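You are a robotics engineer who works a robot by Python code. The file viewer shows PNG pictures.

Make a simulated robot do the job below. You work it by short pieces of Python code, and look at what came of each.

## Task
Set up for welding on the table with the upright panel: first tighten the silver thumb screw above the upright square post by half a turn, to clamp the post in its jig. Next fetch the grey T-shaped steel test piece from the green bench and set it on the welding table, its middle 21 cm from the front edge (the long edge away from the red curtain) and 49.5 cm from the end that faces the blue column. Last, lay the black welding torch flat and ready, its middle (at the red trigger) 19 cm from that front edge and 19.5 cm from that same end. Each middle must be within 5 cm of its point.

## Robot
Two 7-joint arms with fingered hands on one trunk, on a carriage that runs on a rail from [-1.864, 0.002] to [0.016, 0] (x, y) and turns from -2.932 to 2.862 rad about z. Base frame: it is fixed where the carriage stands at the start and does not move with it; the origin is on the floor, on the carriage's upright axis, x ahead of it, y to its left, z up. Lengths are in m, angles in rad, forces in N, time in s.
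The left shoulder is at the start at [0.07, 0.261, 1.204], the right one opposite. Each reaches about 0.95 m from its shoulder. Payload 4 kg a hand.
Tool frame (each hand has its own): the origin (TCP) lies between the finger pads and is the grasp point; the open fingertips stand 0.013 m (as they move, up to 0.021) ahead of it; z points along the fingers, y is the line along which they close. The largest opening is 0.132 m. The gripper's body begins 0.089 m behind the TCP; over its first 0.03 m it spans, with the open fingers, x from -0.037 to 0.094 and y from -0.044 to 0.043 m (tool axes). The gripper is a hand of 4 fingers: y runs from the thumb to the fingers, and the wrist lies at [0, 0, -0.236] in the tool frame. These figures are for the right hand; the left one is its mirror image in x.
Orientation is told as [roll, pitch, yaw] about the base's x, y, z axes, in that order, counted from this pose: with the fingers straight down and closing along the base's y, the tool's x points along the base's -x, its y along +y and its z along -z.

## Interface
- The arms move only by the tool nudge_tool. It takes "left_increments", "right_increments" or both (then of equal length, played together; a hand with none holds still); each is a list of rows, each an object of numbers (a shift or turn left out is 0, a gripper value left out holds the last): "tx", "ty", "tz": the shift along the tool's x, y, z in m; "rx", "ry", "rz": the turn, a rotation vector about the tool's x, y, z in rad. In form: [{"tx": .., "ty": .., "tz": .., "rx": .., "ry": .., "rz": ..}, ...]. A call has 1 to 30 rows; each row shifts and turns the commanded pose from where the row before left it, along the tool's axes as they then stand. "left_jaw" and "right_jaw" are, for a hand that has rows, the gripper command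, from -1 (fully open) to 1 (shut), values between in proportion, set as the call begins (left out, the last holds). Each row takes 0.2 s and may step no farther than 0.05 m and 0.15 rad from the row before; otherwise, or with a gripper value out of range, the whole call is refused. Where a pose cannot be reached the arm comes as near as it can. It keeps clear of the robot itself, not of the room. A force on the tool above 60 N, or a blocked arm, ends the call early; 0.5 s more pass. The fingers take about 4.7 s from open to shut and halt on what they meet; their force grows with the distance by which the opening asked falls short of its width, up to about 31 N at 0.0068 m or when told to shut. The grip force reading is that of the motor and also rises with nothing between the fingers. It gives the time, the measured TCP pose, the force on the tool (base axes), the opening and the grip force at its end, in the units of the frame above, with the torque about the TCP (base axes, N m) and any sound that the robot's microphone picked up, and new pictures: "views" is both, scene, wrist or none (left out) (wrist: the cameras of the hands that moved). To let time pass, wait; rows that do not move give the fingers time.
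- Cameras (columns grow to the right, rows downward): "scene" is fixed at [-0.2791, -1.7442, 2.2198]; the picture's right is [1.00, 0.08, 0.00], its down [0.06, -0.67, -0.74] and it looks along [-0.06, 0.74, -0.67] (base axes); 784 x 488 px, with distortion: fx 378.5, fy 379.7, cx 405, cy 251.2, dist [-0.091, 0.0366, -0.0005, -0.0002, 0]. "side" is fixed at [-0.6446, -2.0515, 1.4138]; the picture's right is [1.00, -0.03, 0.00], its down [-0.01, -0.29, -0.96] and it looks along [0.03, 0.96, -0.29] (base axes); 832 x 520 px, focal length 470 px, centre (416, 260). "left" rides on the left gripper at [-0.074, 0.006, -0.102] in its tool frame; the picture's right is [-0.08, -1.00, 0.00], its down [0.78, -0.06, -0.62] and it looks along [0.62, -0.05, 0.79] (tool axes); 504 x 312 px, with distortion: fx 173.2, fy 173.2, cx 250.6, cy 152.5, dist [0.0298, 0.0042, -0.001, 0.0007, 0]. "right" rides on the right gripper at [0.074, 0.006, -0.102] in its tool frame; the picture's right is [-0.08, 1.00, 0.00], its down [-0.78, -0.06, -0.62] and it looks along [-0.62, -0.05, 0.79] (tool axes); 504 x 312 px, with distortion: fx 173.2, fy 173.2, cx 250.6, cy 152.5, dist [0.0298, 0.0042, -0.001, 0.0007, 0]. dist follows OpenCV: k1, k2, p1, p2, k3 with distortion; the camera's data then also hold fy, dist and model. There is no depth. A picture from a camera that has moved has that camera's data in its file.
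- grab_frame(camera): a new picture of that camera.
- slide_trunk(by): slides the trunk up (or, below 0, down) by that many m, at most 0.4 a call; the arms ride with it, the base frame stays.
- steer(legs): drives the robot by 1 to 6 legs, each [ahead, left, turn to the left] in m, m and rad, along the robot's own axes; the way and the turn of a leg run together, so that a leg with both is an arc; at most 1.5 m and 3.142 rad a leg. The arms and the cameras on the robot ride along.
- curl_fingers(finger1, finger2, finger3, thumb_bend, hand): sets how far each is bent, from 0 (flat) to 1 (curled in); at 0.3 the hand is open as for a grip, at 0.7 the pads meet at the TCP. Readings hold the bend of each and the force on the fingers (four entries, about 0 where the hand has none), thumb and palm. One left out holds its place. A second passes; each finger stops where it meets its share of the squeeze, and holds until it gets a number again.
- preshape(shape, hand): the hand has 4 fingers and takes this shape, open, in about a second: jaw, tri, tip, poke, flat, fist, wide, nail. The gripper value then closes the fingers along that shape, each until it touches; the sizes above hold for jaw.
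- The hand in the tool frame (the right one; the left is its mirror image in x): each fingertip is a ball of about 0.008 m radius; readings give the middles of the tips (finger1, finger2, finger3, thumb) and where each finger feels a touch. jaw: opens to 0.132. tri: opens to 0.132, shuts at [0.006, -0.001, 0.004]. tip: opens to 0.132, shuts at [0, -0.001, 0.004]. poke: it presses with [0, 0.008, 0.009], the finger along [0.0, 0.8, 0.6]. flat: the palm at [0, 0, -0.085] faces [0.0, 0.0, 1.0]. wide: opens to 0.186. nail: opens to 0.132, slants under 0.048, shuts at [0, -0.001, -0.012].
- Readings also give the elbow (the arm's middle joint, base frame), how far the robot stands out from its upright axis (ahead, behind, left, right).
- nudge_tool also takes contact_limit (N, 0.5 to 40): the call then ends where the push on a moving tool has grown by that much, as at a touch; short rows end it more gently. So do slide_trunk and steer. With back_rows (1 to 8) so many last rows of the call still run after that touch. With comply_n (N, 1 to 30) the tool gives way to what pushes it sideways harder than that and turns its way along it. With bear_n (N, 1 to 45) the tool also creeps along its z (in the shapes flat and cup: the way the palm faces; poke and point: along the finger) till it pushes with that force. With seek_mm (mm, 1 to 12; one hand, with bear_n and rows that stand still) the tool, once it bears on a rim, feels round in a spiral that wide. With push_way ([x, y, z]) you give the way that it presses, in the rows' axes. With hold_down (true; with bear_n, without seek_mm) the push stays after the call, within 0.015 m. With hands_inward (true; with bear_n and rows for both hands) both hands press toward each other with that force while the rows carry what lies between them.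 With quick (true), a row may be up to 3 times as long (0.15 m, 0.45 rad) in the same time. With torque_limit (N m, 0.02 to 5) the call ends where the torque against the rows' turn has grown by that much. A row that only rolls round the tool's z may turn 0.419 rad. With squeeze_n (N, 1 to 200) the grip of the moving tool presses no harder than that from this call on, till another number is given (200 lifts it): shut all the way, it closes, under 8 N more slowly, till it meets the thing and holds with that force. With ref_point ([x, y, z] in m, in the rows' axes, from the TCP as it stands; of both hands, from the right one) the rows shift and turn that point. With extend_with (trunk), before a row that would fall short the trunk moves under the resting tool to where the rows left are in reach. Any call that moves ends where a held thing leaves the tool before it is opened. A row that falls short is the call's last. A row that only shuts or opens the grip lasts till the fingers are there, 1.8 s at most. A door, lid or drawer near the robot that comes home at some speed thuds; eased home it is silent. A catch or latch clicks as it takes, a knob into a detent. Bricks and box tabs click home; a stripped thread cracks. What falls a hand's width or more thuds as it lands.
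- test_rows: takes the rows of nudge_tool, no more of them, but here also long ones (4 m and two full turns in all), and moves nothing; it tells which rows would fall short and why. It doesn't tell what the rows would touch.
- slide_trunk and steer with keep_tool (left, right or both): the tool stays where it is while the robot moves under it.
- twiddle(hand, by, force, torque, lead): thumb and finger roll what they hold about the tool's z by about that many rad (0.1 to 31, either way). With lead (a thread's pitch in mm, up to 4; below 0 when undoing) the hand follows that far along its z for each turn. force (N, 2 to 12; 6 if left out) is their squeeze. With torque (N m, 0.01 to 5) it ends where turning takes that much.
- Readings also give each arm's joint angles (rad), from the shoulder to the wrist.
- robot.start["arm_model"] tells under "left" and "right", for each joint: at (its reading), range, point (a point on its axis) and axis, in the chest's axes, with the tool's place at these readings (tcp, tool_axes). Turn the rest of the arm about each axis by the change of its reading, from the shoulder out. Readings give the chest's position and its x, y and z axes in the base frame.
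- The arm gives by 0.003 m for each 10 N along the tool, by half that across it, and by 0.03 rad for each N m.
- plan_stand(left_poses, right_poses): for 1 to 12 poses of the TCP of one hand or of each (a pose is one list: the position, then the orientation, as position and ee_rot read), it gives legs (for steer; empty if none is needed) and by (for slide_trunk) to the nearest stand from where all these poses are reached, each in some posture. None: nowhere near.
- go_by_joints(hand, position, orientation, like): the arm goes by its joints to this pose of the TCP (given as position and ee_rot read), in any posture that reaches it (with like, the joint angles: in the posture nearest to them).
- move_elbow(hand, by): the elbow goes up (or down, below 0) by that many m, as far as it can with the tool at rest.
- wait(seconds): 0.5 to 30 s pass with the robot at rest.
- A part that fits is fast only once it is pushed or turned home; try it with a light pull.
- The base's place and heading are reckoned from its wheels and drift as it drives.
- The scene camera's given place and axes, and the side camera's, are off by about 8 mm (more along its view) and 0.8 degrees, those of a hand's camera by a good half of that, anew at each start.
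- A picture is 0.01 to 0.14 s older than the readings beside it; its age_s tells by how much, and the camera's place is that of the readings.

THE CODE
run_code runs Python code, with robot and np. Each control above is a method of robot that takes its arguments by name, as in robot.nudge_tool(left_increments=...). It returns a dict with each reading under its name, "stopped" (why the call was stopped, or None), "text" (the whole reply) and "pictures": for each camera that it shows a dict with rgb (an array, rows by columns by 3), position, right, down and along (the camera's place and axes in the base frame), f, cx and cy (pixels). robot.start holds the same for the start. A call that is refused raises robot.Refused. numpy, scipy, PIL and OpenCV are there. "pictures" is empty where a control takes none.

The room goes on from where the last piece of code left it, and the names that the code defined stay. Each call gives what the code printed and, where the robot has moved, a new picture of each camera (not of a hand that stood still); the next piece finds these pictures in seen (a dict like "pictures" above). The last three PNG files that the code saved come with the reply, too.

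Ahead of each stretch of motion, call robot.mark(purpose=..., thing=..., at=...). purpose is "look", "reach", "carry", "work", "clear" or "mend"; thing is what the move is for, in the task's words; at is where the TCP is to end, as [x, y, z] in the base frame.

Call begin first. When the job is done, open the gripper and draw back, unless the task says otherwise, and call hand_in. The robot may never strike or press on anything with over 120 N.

Request:
begin()

```text
The code runs in /workdir/runs/start0.
time: 0.0
left_position: [0.4801, 0.3909, 1.4239]
left_ee_rot: [0.0, -0.001, 0.002]
left_force: [-0.5, 0.5, 0.3]
left_wrist_torque: [-0.03, -0.02, -0.03]
left_finger_gap: 0.1319
left_grasp_force: 0.0
left_shape: jaw
left_bend: [0.3, 0.3, 0.3, 0.3]
left_finger forces: [0.0, 0.1, 0.0, 0.0, 0.1, 0.0]
left_fingertips: [[-0.0223, 0.0742, 0.0045], [0.0001, 0.0742, 0.0048], [0.0225, 0.0739, 0.0045], [-0.001, -0.076, 0.0036]]
left_joint angles: [-0.272, 2.56, 0.771, 1.299, 2.478, -1.967, 2.037]
left_elbow: [0.1771, 0.4482, 1.506]
right_position: [0.4825, -0.0446, 1.4194]
right_ee_rot: [0.001, 0.001, -0.001]
right_force: [-0.7, 0.1, -0.4]
right_wrist_torque: [0.0, -0.03, 0.0]
right_finger_gap: 0.1322
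right_grasp_force: 0.0
right_shape: jaw
right_bend: [0.3, 0.3, 0.3, 0.3]
right_finger forces: [0.0, 0.1, 0.1, 0.1, 0.0, 0.1]
right_fingertips: [[0.0222, 0.0739, 0.0056], [-0.0005, 0.0743, 0.0048], [-0.0232, 0.0741, 0.0045], [-0.0005, -0.0748, 0.0041]]
right_joint angles: [2.459, 0.157, -1.532, 1.18, 2.377, -2.011, -0.339]
right_elbow: [0.3066, -0.2899, 1.4973]
trunk travel left (down, up): [-0.682, 0.258]
robot x, y, heading: [0.0004, 0.0002, -0.004]
stands out: [0.581, 2.074, 0.531, 0.359]
chest position: [0.0007, 0.0014, 1.2039]
chest axes: [[1.0, 0.0, 0.0], [0.0, 1.0, 0.0], [0.0, 0.0, 1.0]]
at 0 s; pictures: scene, right, left, side
```

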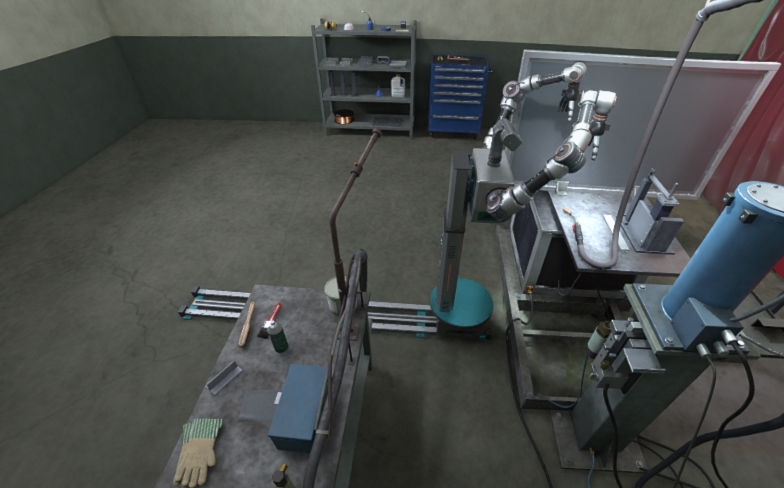

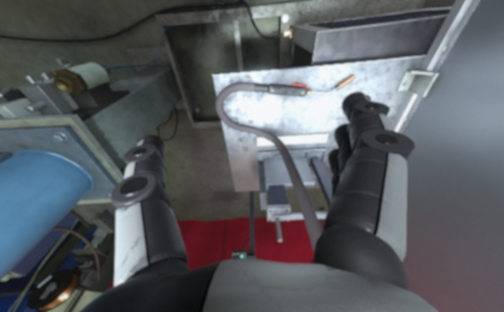

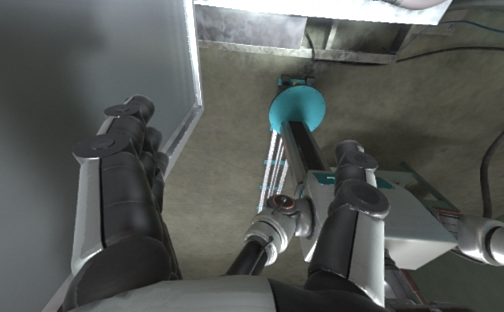

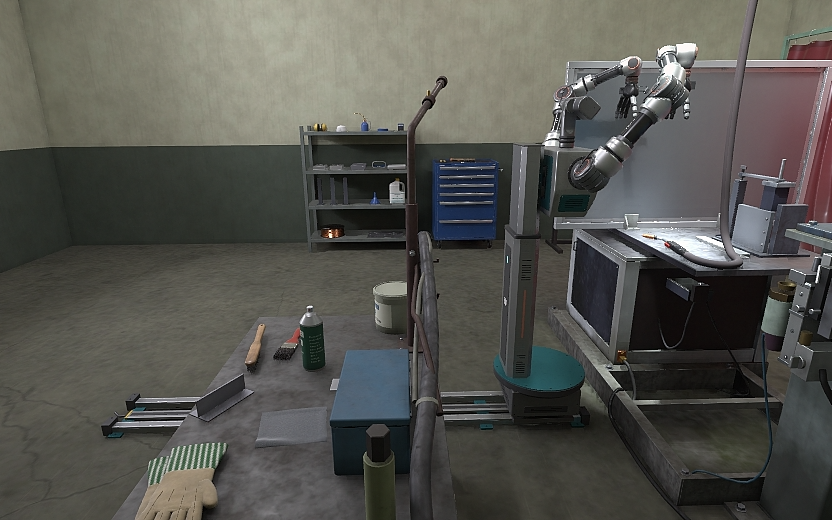

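```python
import numpy as np, cv2, json
from PIL import Image
print(robot.start.keys())
print(robot.start['arm_model'])
P=robot.start['pictures']
for k,v in P.items():
    print(k,{a:b for a,b in v.items() if a!='rgb'})
def crop(p,x0,y0,x1,y1,s,name,grid=0):
    im=p['rgb'] if isinstance(p,dict) else p
    c=cv2.resize(np.asarray(im)[y0:y1,x0:x1].astype(np.uint8),None,fx=s,fy=s,interpolation=cv2.INTER_CUBIC)
    c=np.ascontiguousarray(c)
    if grid:
        for x in range((x0//grid+1)*grid,x1,grid):
            X=int((x-x0+.5)*s); cv2.line(c,(X,0),(X,8),(255,255,0),1); cv2.putText(c,str(x),(X-12,20),0,0.4,(255,255,0),1)
        for y in range((y0//grid+1)*grid,y1,grid):
            Y=int((y-y0+.5)*s); cv2.line(c,(0,Y),(8,Y),(255,255,0),1); cv2.putText(c,str(y),(10,Y+4),0,0.4,(255,255,0),1)
    Image.fromarray(c).save(name)
crop(P['scene'],520,140,720,300,6,'a.png',10)
crop(P['side'],600,130,832,300,5,'b.png',10)
crop(P['right'],190,30,470,270,4,'c.png',10)
```

```text
dict_keys(['stopped', 'text', 'time', 'left_position', 'left_ee_rot', 'left_force', 'left_wrist_torque', 'left_finger_gap', 'left_grasp_force', 'left_shape', 'left_bend', 'left_finger forces', 'left_fingertips', 'left_joint angles', 'left_elbow', 'right_position', 'right_ee_rot', 'right_force', 'right_wrist_torque', 'right_finger_gap', 'right_grasp_force', 'right_shape', 'right_bend', 'right_finger forces', 'right_fingertips', 'right_joint angles', 'right_elbow', 'trunk travel left (down, up)', 'robot x, y, heading', 'stands out', 'chest position', 'chest axes', 'pictures', 'arm_model'])
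{'left': {'at': [-0.27227, 2.56005, 0.77144, 1.29852, 2.47924, -1.96611, 2.03645], 'range': [[-1.15192, 2.96706], [-0.40143, 2.56563], [-2.56563, 2.56563], [0.03491, 2.51327], [-2.86234, 2.86234], [-2.00713, 2.00713], [-3.00197, 3.00197]], 'point': [[0.07, 0.1879, 0.0], [0.07, 0.261, 0.0], [0.0951, 0.3224, 0.09], [0.1786, 0.4474, 0.3054], [0.2659, 0.4252, 0.369], [0.4802, 0.3902, 0.4558], [0.4802, 0.3902, 0.4008]], 'axis': [[0.0, -1.0, 0.0], [0.9632, 0.0, -0.2689], [-0.2247, -0.5493, -0.8048], [0.5656, 0.599, -0.5668], [-0.8247, 0.4134, -0.386], [-0.4479, -0.8941, -0.0007], [-0.0012, -0.0002, 1.0]], 'slides': [False, False, False, False, False, False, False], 'tcp': [0.4805, 0.3903, 0.2194], 'tool_axes': [[-1.0, -0.0012, -0.0012], [-0.0012, 1.0, 0.0002], [0.0012, 0.0002, -1.0]]}, 'right': {'at': [2.45865, 0.15725, -1.53292, 1.18037, 2.37696, -2.00992, -0.33842], 'range': [[-1.15192, 2.96706], [-0.40143, 2.56563], [-2.56563, 2.56563], [0.03491, 2.51327], [-2.86234, 2.86234], [-2.00713, 2.00713], [-3.00197, 3.00197]], 'point': [[0.07, -0.188, 0.0], [0.07, -0.2611, 0.0], [0.1397, -0.2786, 0.0856], [0.3044, -0.2885, 0.29], [0.3535, -0.2146, 0.3555], [0.4823, -0.0445, 0.4512], [0.4823, -0.0445, 0.3962]], 'axis': [[0.0, -1.0, 0.0], [0.7757, 0.0, -0.6311], [0.6233, -0.1566, 0.7661], [-0.7789, -0.0375, 0.626], [0.3013, 0.8531, 0.426], [0.9428, -0.3332, 0.0003], [0.0006, 0.0007, -1.0]], 'slides': [False, False, False, False, False, False, False], 'tcp': [0.4824, -0.0443, 0.2149], 'tool_axes': [[-1.0, 0.0014, -0.0006], [0.0014, 1.0, 0.0007], [0.0006, 0.0007, -1.0]]}}
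scene {'position': array([-0.2791, -1.7442,  2.2198]), 'right': array([0.9966, 0.0827, 0.    ]), 'down': array([ 0.0558, -0.6719, -0.7386]), 'along': array([-0.0611,  0.7361, -0.6742]), 'f': 378.5, 'cx': 405.0, 'cy': 251.2, 'fy': 379.7, 'dist': array([-0.091 ,  0.0366, -0.0005, -0.0002,  0.    ]), 'model': 'radial', 'age_s': 0.085}
right {'position': array([ 0.4083, -0.0374,  1.5231]), 'right': array([0.0801, 0.9968, 0.0013]), 'down': array([ 0.785 , -0.0639,  0.6162]), 'along': array([ 0.6143, -0.0484, -0.7876]), 'f': 173.2, 'cx': 250.6, 'cy': 152.5, 'fy': 173.2, 'dist': array([ 0.0298,  0.0042, -0.001 ,  0.0007,  0.    ]), 'model': 'radial', 'age_s': 0.081}
left {'position': array([0.554 , 0.3984, 1.5263]), 'right': array([ 7.71e-02, -9.97e-01,  7.00e-04]), 'down': array([-0.7853, -0.0603,  0.6161]), 'along': array([-0.6143, -0.0481, -0.7877]), 'f': 173.2, 'cx': 250.6, 'cy': 152.5, 'fy': 173.2, 'dist': array([ 0.0298,  0.0042, -0.001 ,  0.0007,  0.    ]), 'model': 'radial', 'age_s': 0.086}
side {'position': array([-0.6446, -2.0515,  1.4138]), 'right': array([ 0.9995, -0.0312,  0.    ]), 'down': array([-0.0091, -0.2907, -0.9568]), 'along': array([ 0.0298,  0.9563, -0.2909]), 'f': 470.0, 'cx': 416.0, 'cy': 260.0, 'age_s': 0.064}
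at 0 s; pictures: a.png, b.png, c.png
```

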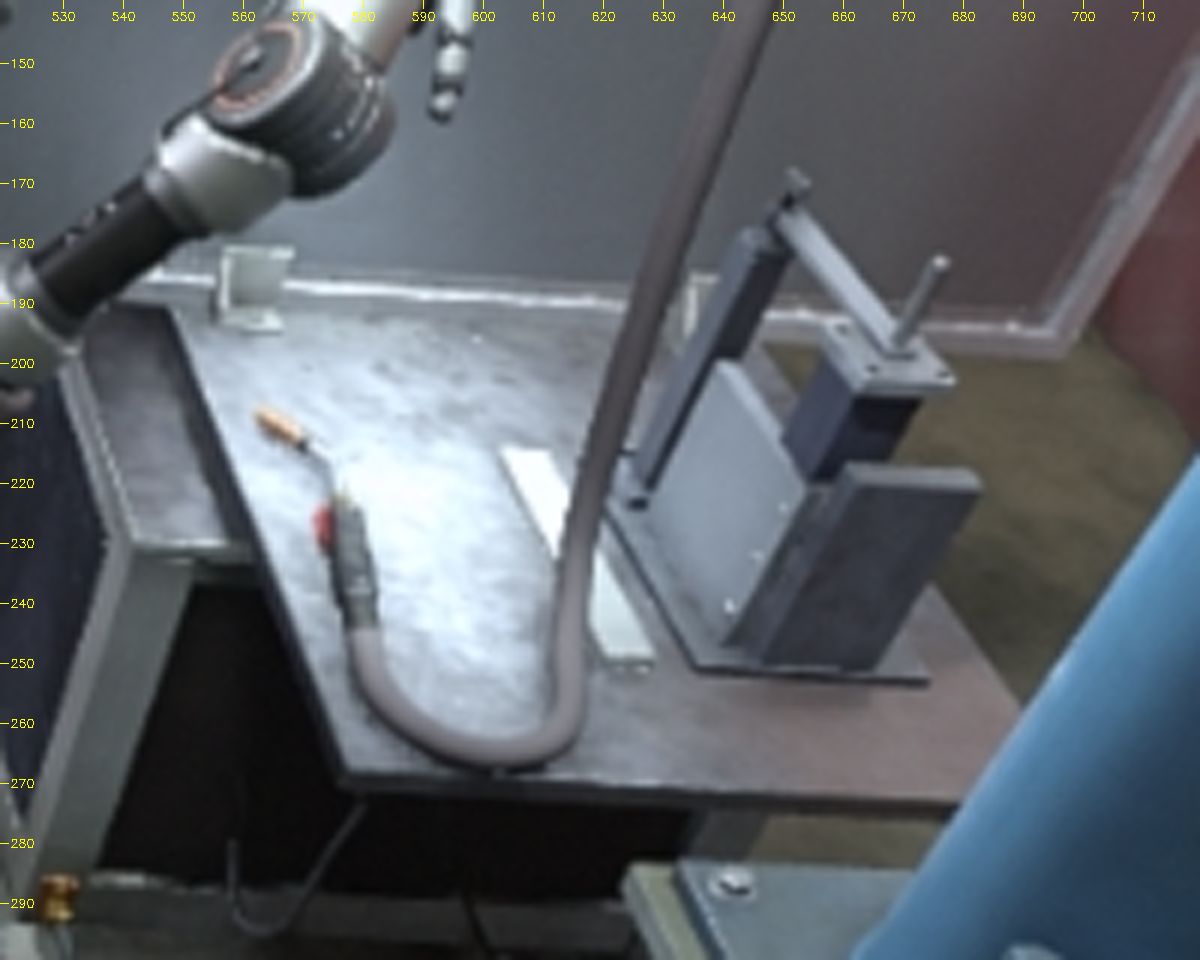

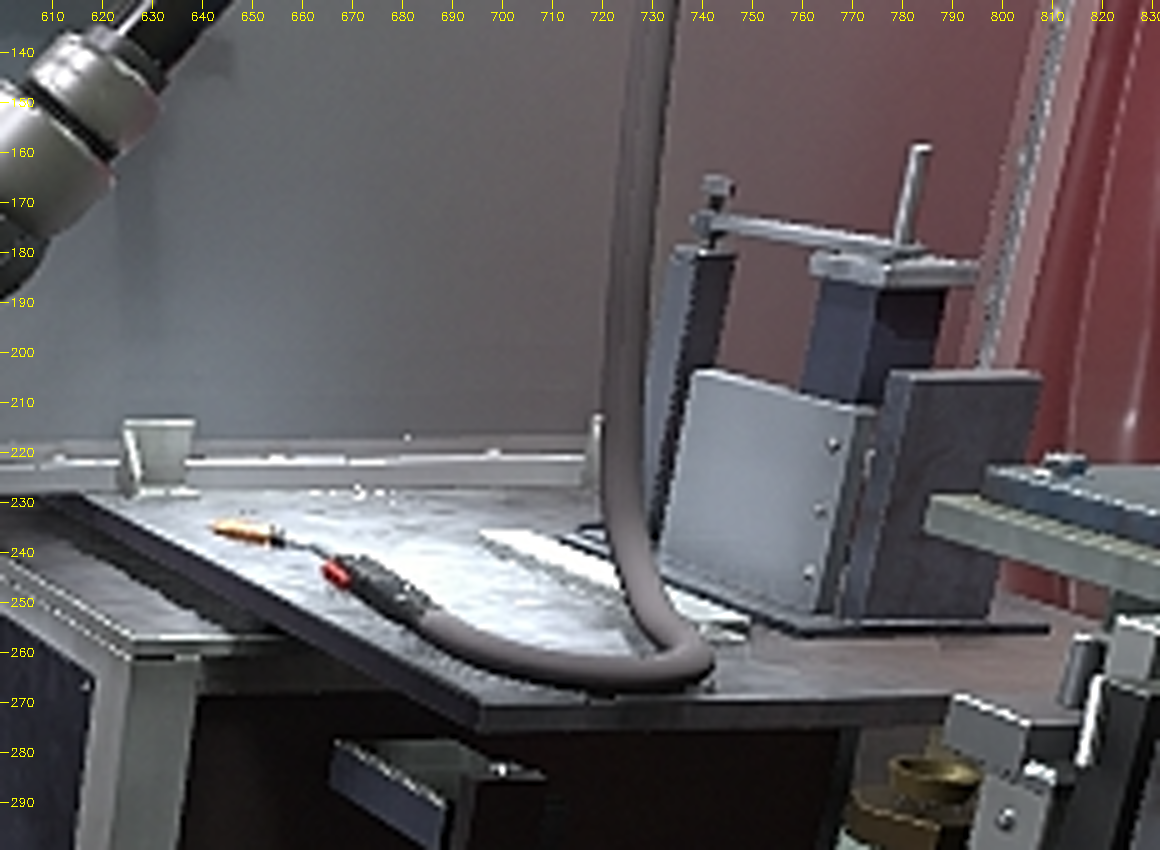

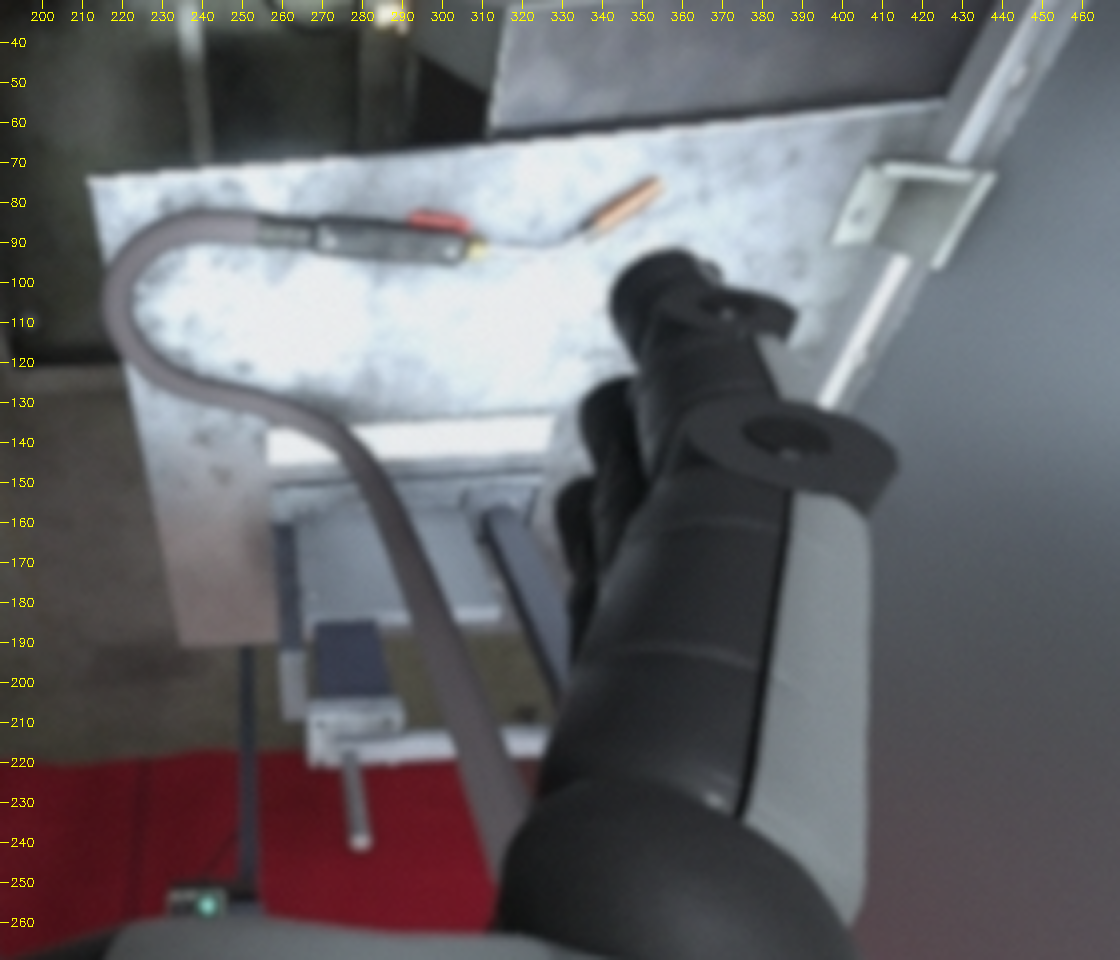

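```python
def ray(p,u,v):
    K=np.array([[p['f'],0,p['cx']],[0,p.get('fy',p['f']),p['cy']],[0,0,1.]])
    d=np.array(p.get('dist',np.zeros(5)),float)
    x,y=cv2.undistortPointsIter(np.array([[[u,v]]],float),K,d,None,None,(3,100,1e-10))[0,0]
    r=x*np.array(p['right'])+y*np.array(p['down'])+np.array(p['along'])
    return np.array(p['position'],float),r/np.linalg.norm(r)
def proj(p,X):
    X=np.atleast_2d(np.array(X,float))-np.array(p['position'])
    R=np.array([p['right'],p['down'],p['along']])
    K=np.array([[p['f'],0,p['cx']],[0,p.get('fy',p['f']),p['cy']],[0,0,1.]])
    d=np.array(p.get('dist',np.zeros(5)),float)
    return cv2.projectPoints((X@R.T).reshape(-1,1,3),np.zeros(3),np.zeros(3),K,d)[0].reshape(-1,2)
def tri(*obs):
    A=np.zeros((3,3));b=np.zeros(3);rs=[ray(*o) for o in obs]
    for o,d in rs:
        M=np.eye(3)-np.outer(d,d);A+=M;b+=M@o
    X=np.linalg.solve(A,b)
    return X.round(4),[round(float(np.linalg.norm(np.cross(X-o,d))),4) for o,d in rs]
def onz(p,u,v,z):
    o,d=ray(p,u,v);return (o+d*(z-o[2])/d[2]).round(4)
S,D,R0,L0=P['scene'],P['side'],P['right'],P['left']
fa=lambda X,Y:(S,X/6+519.5,Y/6+139.5)
fb=lambda X,Y:(D,X/5+599.5,Y/5+129.5)
fc=lambda X,Y:(R0,X/4+189.5,Y/4+29.5)
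pts={'corner_fr':(fa(343,772),fb(482,706),fc(88,178)),
'corner_fl':(fa(170,306),fb(82,494),fc(945,97)),
'nozzle':(fa(260,414),fb(214,526),fc(659,184)),
'trigger':(fa(322,527),fb(335,573),fc(440,220)),
'pin':(fa(940,262),fb(922,148),fc(361,843)),
'screw':(fa(797,180),fb(718,185)),
'strip_near_l':(fa(609,659),fc(267,430)),
'posttop':(fa(765,240),fb(706,252)),
}
for k,o in pts.items():
    print(k,tri(*o), tri(*o[:2])[0], (tri(o[0],o[2])[0],tri(o[1],o[2])[0]) if len(o)>2 else '')
crop(S,160,270,380,488,5,'a.png',10)
crop(D,130,290,460,520,4,'b.png',10)
crop(D,720,150,770,200,18,'c.png',5)
```

```text
corner_fr (array([ 0.5697, -0.2142,  0.7823]), [0.0287, 0.0228, 0.0112]) [ 0.5203 -0.292   0.8278] (array([ 0.568 , -0.2074,  0.7574]), array([ 0.5828, -0.2083,  0.7936]))
corner_fl (array([0.5692, 0.5633, 0.7881]), [0.039, 0.0248, 0.0192]) [0.5101 0.4275 0.8371] (array([0.5962, 0.6823, 0.6806]), array([0.5861, 0.5696, 0.8   ]))
nozzle (array([0.6132, 0.3331, 0.8029]), [0.0352, 0.0217, 0.0169]) [0.553  0.2134 0.8513] (array([0.631 , 0.3884, 0.7347]), array([0.6267, 0.3381, 0.8165]))
trigger (array([0.6295, 0.1301, 0.8052]), [0.0328, 0.0232, 0.014]) [0.5716 0.0253 0.8528] (array([0.6369, 0.1554, 0.7615]), array([0.6426, 0.1346, 0.8183]))
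pin (array([1.0147, 0.0035, 1.2266]), [0.0294, 0.0214, 0.0158]) [ 0.95   -0.0822  1.2472] (array([1.0038, 0.0085, 1.2227]), array([1.0435, 0.0143, 1.2319]))
screw (array([0.9419, 0.1377, 1.1953]), [0.0145, 0.0145]) [0.9419 0.1377 1.1953] 
strip_near_l (array([ 0.8668, -0.0445,  0.7819]), [0.0189, 0.0189]) [ 0.8668 -0.0445  0.7819] 
posttop (array([0.9363, 0.1309, 1.1343]), [0.0161, 0.0161]) [0.9363 0.1309 1.1343]
at 0 s; pictures: a.png, b.png, c.png
```

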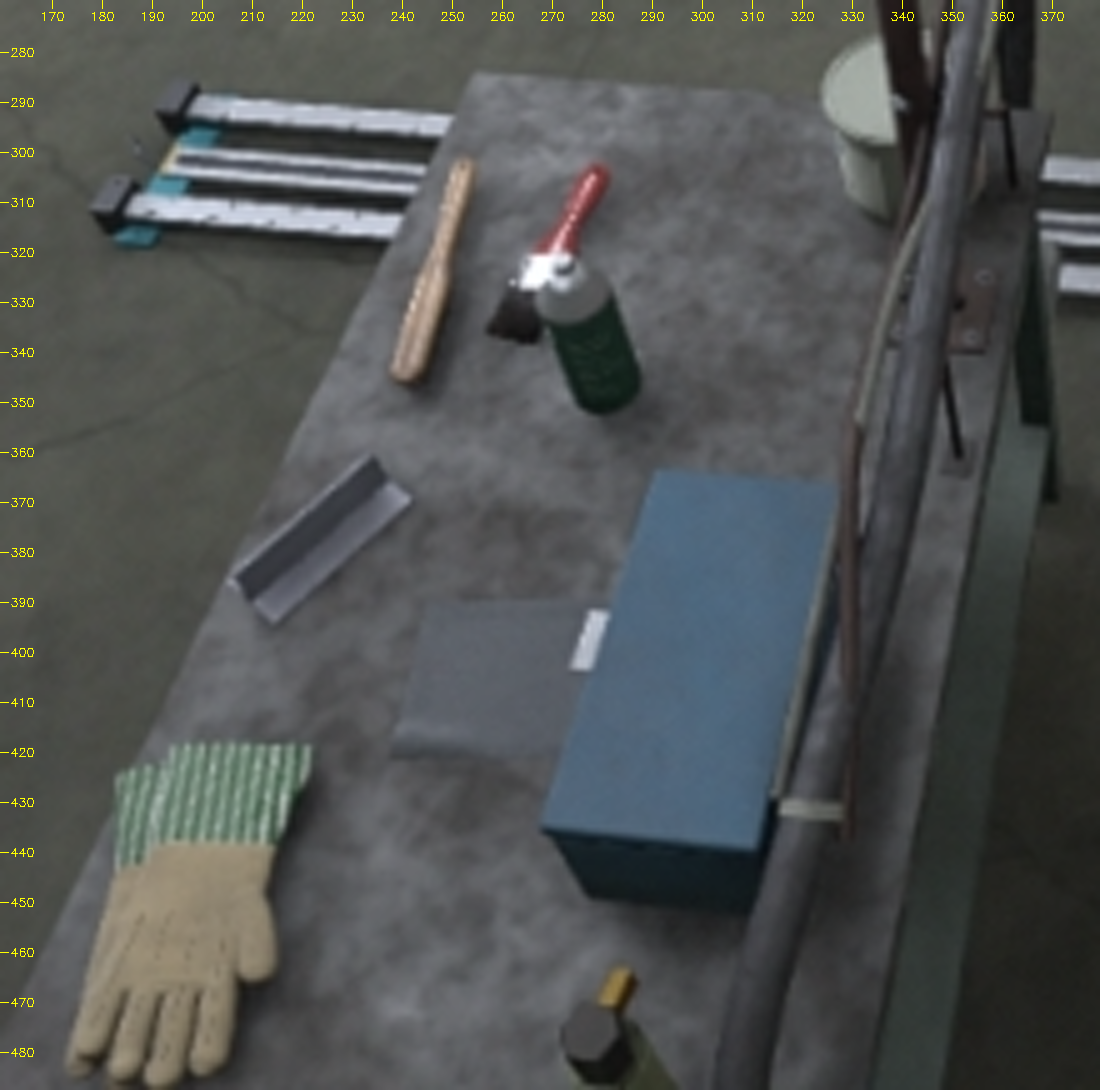

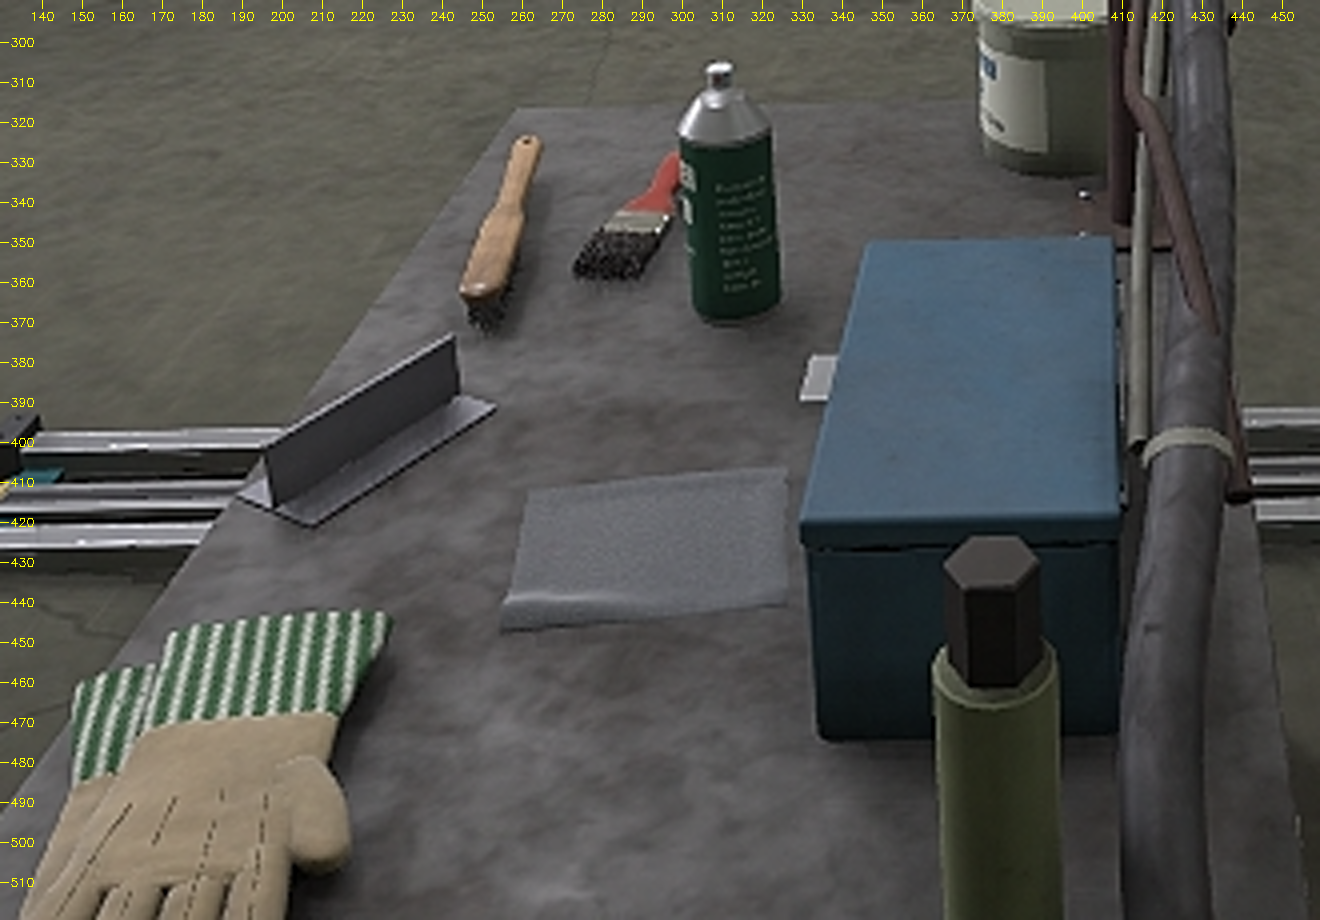

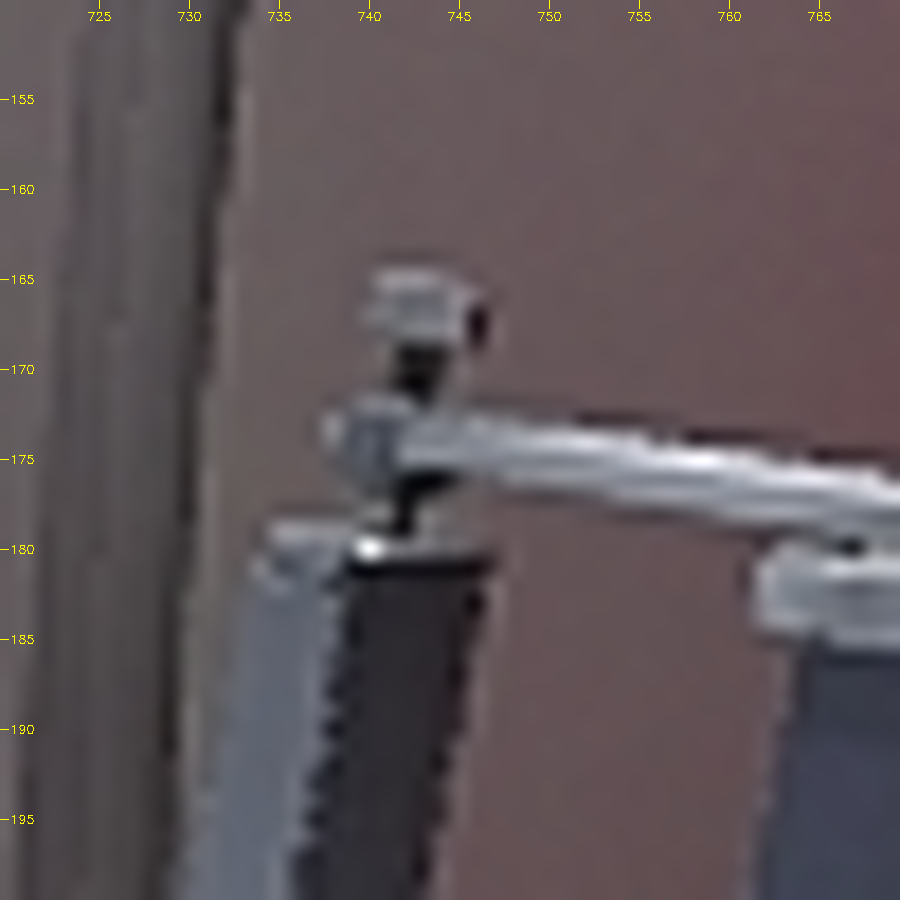

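```python
from scipy.spatial.transform import Rotation as Rot
RB=np.diag([-1.,1,-1])
def Rof(e): return Rot.from_euler('xyz',e).as_matrix()@RB
def eof(R): return Rot.from_matrix(R@RB).as_euler('xyz')
st=robot.start
for h in('left','right'):
    R=Rof(st[h+'_ee_rot']);p=np.array(st[h+'_position'])
    T=np.array(st[h+'_fingertips'])@R.T+p
    print(h,T.round(3));print(proj(S,T).round(1));print(proj(D,T).round(1))
crop(S,540,55,630,170,10,'a.png',10)
crop(D,600,35,710,135,10,'b.png',10)
crop(L0,170,0,470,160,4,'c.png',10)
```

```text
left [[0.502 0.465 1.419]
 [0.48  0.465 1.419]
 [0.457 0.465 1.419]
 [0.481 0.315 1.42 ]]
[[571.9 103.1]
 [568.  103. ]
 [564.2 102.7]
 [575.1 113.1]]
[[621.7 116. ]
 [617.5 116.1]
 [613.3 116. ]
 [631.4 115.7]]
right [[ 0.46   0.029  1.414]
 [ 0.483  0.03   1.415]
 [ 0.506  0.029  1.415]
 [ 0.483 -0.119  1.415]]
[[585.5 137.3]
 [590.2 137.4]
 [594.8 137.7]
 [599.4 151.8]]
[[657.5 117.1]
 [662.7 116.9]
 [667.9 116.8]
 [682.5 116.7]]
at 0 s; pictures: a.png, b.png, c.png
```

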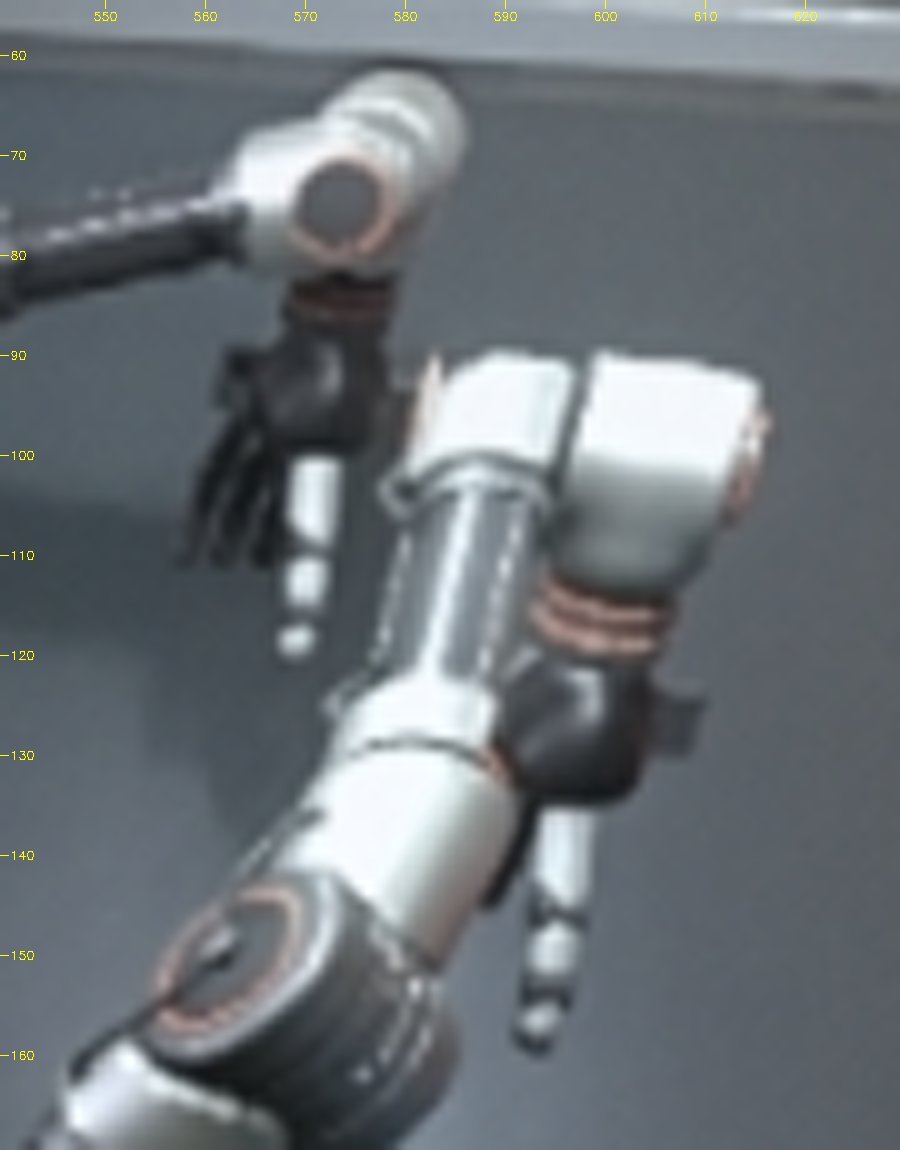

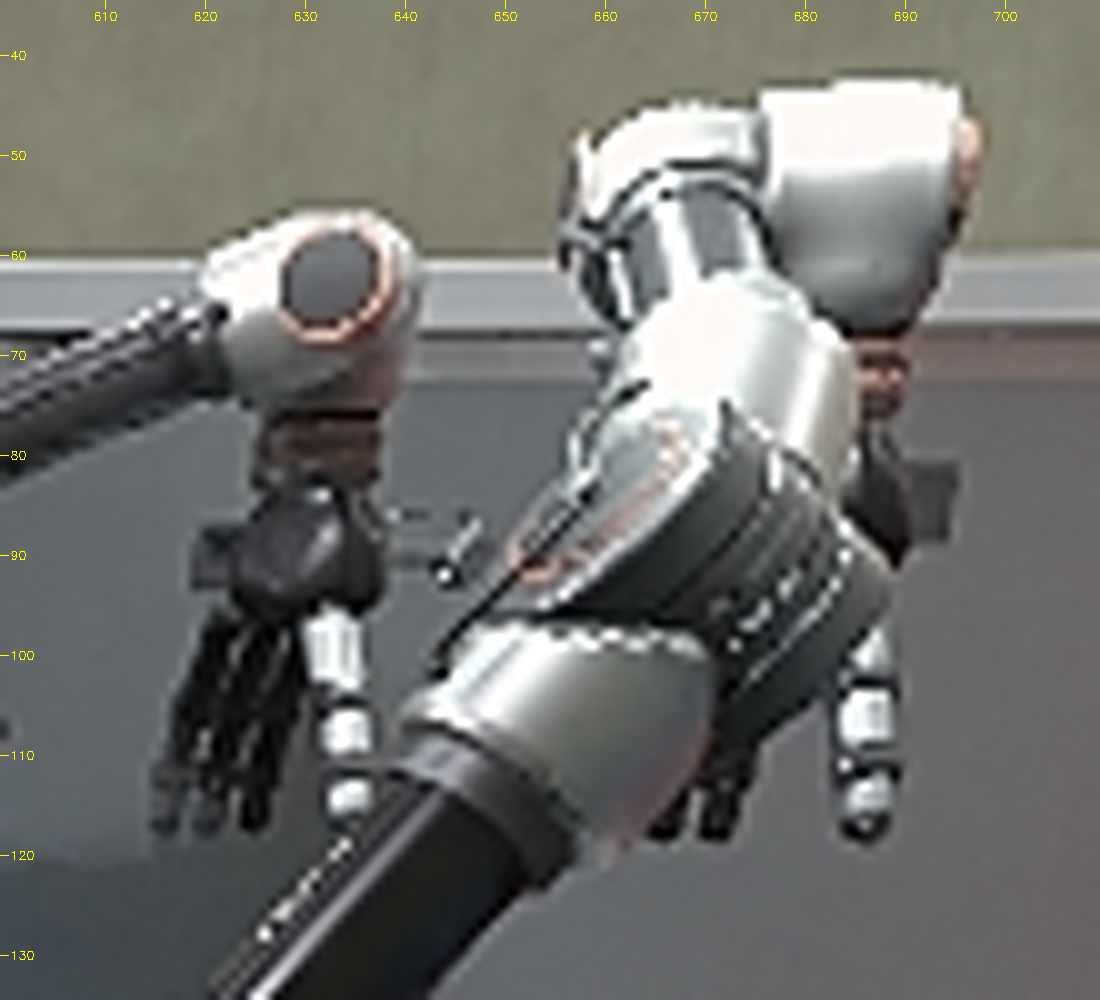

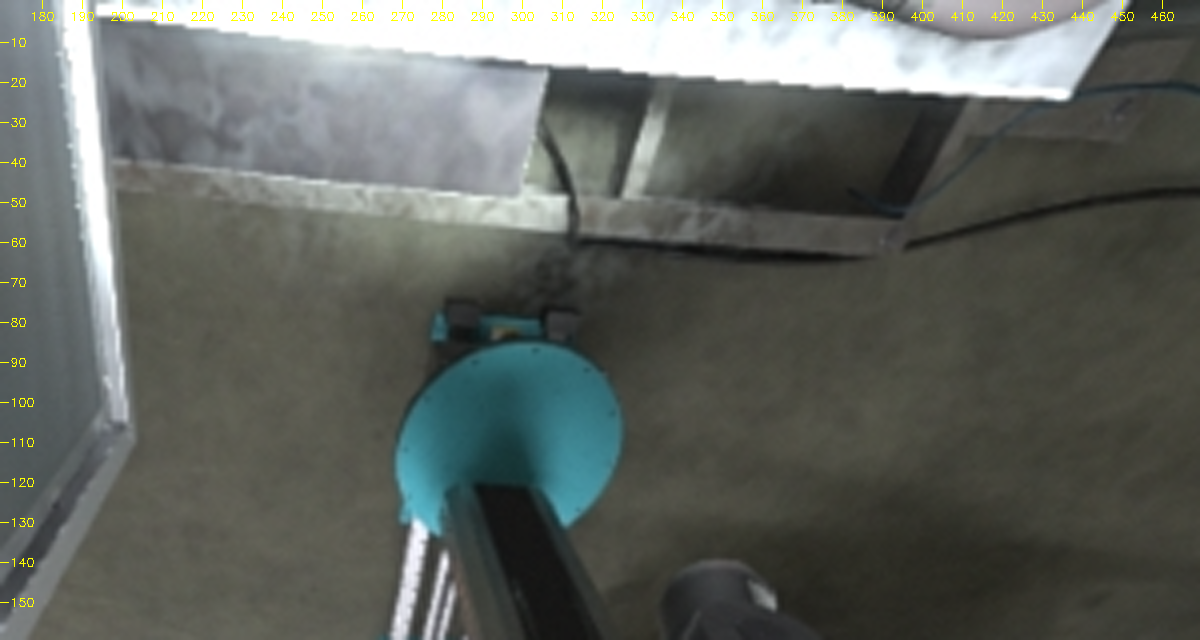

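```python
from scipy.optimize import least_squares
def adj(p,x):
    q=dict(p);M=np.array([p['right'],p['down'],p['along']]).T
    M2=M@Rot.from_rotvec(x[:3]).as_matrix()
    q['right'],q['down'],q['along']=M2.T;q['position']=np.array(p['position'])+M@x[3:6];return q
for k in P: P[k]['name']=k
tips={}
for h in('left','right'):
    tips[h]=np.array(st[h+'_fingertips'])@Rof(st[h+'_ee_rot']).T+np.array(st[h+'_position'])
known=[(tips['left'][3],(S,569.0,119.3)),(tips['left'][3],(D,634.3,115.5)),(tips['right'][3],(S,593.2,157.7)),(tips['right'][3],(D,686,116.1)),
(tips['left'][0],(D,624.9,115.8)),(tips['left'][2],(D,616.1,115.8)),(tips['left'][1],(S,562,109.3)),(tips['right'][2],(D,671,116.5))]
fl=lambda X,Y:(L0,X/4+169.5,Y/4-.5)
ga=lambda X,Y:(S,X/5+159.5,Y/5+269.5)
gb=lambda X,Y:(D,X/4+129.5,Y/4+289.5)
pts['corner_fr']=pts['corner_fr'][:3]+(fl(1070,99),)
pts.update({'T_top_far':(ga(373,456),gb(454,334)),'T_top_near':(ga(232,574),gb(264,451)),'T_r_far':(ga(413,499),gb(496,407)),'T_r_near':(ga(274,625),gb(313,525)),
'bench_fl':(ga(474,72),gb(517,108)),'can_top':(ga(563,262),gb(719,66)),'box_fl':(ga(655,470),gb(868,242)),'box_nl':(ga(542,826),gb(800,521)),'box_nr':(ga(757,846),gb(1120,514)),
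'paper_nl':(ga(391,755),gb(500,630)),'glove':(ga(311,745),gb(391,613)),
'plate_tr':(fa(981,487),fb(1041,377)),'plate_base':(fa(928,681),fb(1048,626)),'plate_base_l':(fa(694,667),fb(800,630),fc(272,486)),
'bracket_tl':(fa(224,248),fb(123,421),fc(995,174)),'bracket_tr':(fa(293,250),fb(194,422),fc(938,267)),
'cab_corner':(fa(131,548),fb(130,641),fl(523,197)),})
pts.pop('cab_corner')
names=['scene','side','right','left']
def BA(pts,known):
    keys=list(pts);X0=np.array([tri(*pts[k])[0] for k in keys])
    def res(x):
        C={n:x[6*i:6*i+6] for i,n in enumerate(names)};r=[]
        for n in names:
            s=1 if n in('scene','side') else .55
            r+=list(C[n][:3]/(0.012*s))+list(C[n][3:]/(np.array([.006,.006,.012])*s))
        for X,(p,u,v) in known: r+=list((proj(adj(p,C[p['name']]),X)[0]-[u,v])/.5)
        for i,k in enumerate(keys):
            for p,u,v in pts[k]: r+=list((proj(adj(p,C[p['name']]),x[24+3*i:27+3*i])[0]-[u,v])/.6)
        return np.array(r)
    s=least_squares(res,np.r_[np.zeros(24),X0.ravel()],loss='soft_l1',f_scale=2)
    C={n:s.x[6*i:6*i+6] for i,n in enumerate(names)}
    XX={k:s.x[24+3*i:27+3*i] for i,k in enumerate(keys)}
    for n in names: print(n,C[n].round(4))
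    for k in keys: print(k,XX[k].round(3),[(proj(adj(p,C[p['name']]),XX[k])[0]-[u,v]).round(1).tolist() for p,u,v in pts[k]])
    return C,XX
C,XX=BA(pts,known)
```

```text
scene [ 0.0126  0.0127 -0.0019  0.0007  0.0008 -0.0018]
side [ 0.0023 -0.0062  0.0062 -0.0015 -0.0027  0.0021]
right [ 0.0007 -0.0003 -0.0052 -0.0005 -0.0006 -0.0037]
left [ 0.0061 -0.0002 -0.0064 -0.0007 -0.002  -0.0025]
corner_fr [ 0.572 -0.207  0.795] [[0.1, 0.0], [-0.2, -0.1], [-0.2, -0.1], [-0.1, -0.2]]
corner_fl [0.574 0.574 0.799] [[0.0, 0.1], [-0.4, -0.2], [-0.1, 0.2]]
nozzle [0.617 0.34  0.815] [[-0.3, -0.3], [0.7, 0.2], [0.1, -0.2]]
trigger [0.632 0.137 0.818] [[-0.2, -0.2], [0.1, 0.1], [-0.0, 0.1]]
pin [1.029 0.016 1.233] [[0.1, 0.1], [0.1, -0.4], [0.1, -0.3]]
screw [1.03  0.261 1.175] [[0.0, 0.0], [-0.0, -0.0]]
strip_near_l [ 0.868 -0.047  0.814] [[-0.4, 0.1], [-0.0, 0.4]]
posttop [1.024 0.254 1.111] [[0.3, 0.2], [-0.3, -0.1]]
T_top_far [-1.092 -0.897  0.754] [[-0.1, -0.0], [0.1, 0.0]]
T_top_near [-1.172 -1.017  0.744] [[0.2, 0.1], [-0.1, -0.1]]
T_r_far [-1.066 -0.907  0.703] [[-0.1, -0.0], [0.1, 0.0]]
T_r_near [-1.138 -1.04   0.706] [[0.1, 0.0], [-0.0, -0.0]]
bench_fl [-1.205 -0.383  0.699] [[-0.0, -0.0], [0.0, 0.0]]
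can_top [-0.924 -0.774  0.897] [[-0.5, -0.2], [0.3, 0.1]]
box_fl [-0.802 -0.935  0.837] [[0.1, 0.1], [-0.1, -0.0]]
box_nl [-0.803 -1.23   0.835] [[-0.3, -0.1], [0.1, 0.1]]
box_nr [-0.642 -1.229  0.834] [[0.2, 0.1], [-0.1, -0.0]]
paper_nl [-0.995 -1.138  0.702] [[-0.0, -0.0], [0.0, 0.0]]
glove [-1.052 -1.145  0.721] [[0.5, 0.2], [-0.3, -0.1]]
plate_tr [ 1.136 -0.038  1.036] [[0.1, 0.1], [-0.1, -0.0]]
plate_base [ 1.195 -0.042  0.807] [[-0.1, -0.1], [0.1, 0.0]]
plate_base_l [ 0.959 -0.046  0.808] [[0.2, 0.3], [-0.4, -0.0], [-0.1, 0.3]]
bracket_tl [0.617 0.575 0.882] [[0.2, -0.1], [0.4, 0.2], [0.1, -0.2]]
bracket_tr [0.696 0.573 0.882] [[-0.0, 0.3], [-0.1, -0.1], [0.0, 0.1]]
at 0 s; pictures: none, as the robot has not moved
```

```python
S2,D2,R2,L2=[adj(P[n],C[n]) for n in names]
crop(S,310,115,410,330,5,'a.png',10)
crop(D,380,60,480,360,4,'b.png',10)
crop(S,635,160,670,195,25,'c.png',5)
print('pipe tip',tri((S2,377,132),(D2,442,80)))
print('pipe bend',tri((S2,333,215),(D2,411,126)))
print('panel top left',tri((S2,524,51),(D2,567,62)))
print('panel bot left',tri((L2,203,109),(D2,555,229)))
def rowsto(h,p0,R0_,p1,R1):
    d=R0_.T@(np.array(p1)-p0);r=Rot.from_matrix(R0_.T@R1).as_rotvec()
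    return dict(zip(['tx','ty','tz','rx','ry','rz'],map(float,np.r_[d,r])))
for tilt in (0,.2,.3,.4,.5,.7):
    R=Rot.from_euler('z',.25).as_matrix()@Rot.from_euler('y',-tilt).as_matrix()@RB
    for h in('left','right'):
        try:
            r=robot.plan_stand(**{h+'_poses':[[1.03,.261,1.18,*map(float,eof(R))]]});print(tilt,h,r['text'])
        except Exception as e: print(e)
```

```text
pipe tip (array([-0.5021, -0.2517,  1.546 ]), [0.0011, 0.0011])
pipe bend (array([-0.6208, -0.6412,  1.3938]), [0.002, 0.002])
panel top left (array([0.2232, 0.593 , 1.692 ]), [0.0022, 0.0022])
panel bot left (array([0.223 , 0.5855, 0.7972]), [0.0024, 0.0024])
0 left legs: None
by: None
0 right legs: None
by: None
0.2 left legs: None
by: None
0.2 right legs: None
by: None
0.3 left legs: None
by: None
0.3 right legs: None
by: None
0.4 left legs: None
by: None
0.4 right legs: None
by: None
0.5 left legs: [[0.0, 0.0, -1.047]]
by: 0.2
0.5 right legs: [[0.0, 0.0, 1.571]]
by: 0.2
0.7 left legs: [[0.0, 0.0, -1.047]]
by: 0.1
0.7 right legs: [[0.0, 0.0, 1.571]]
by: 0.1
at 0 s; pictures: scene, side, a.png, b.png, c.png
```

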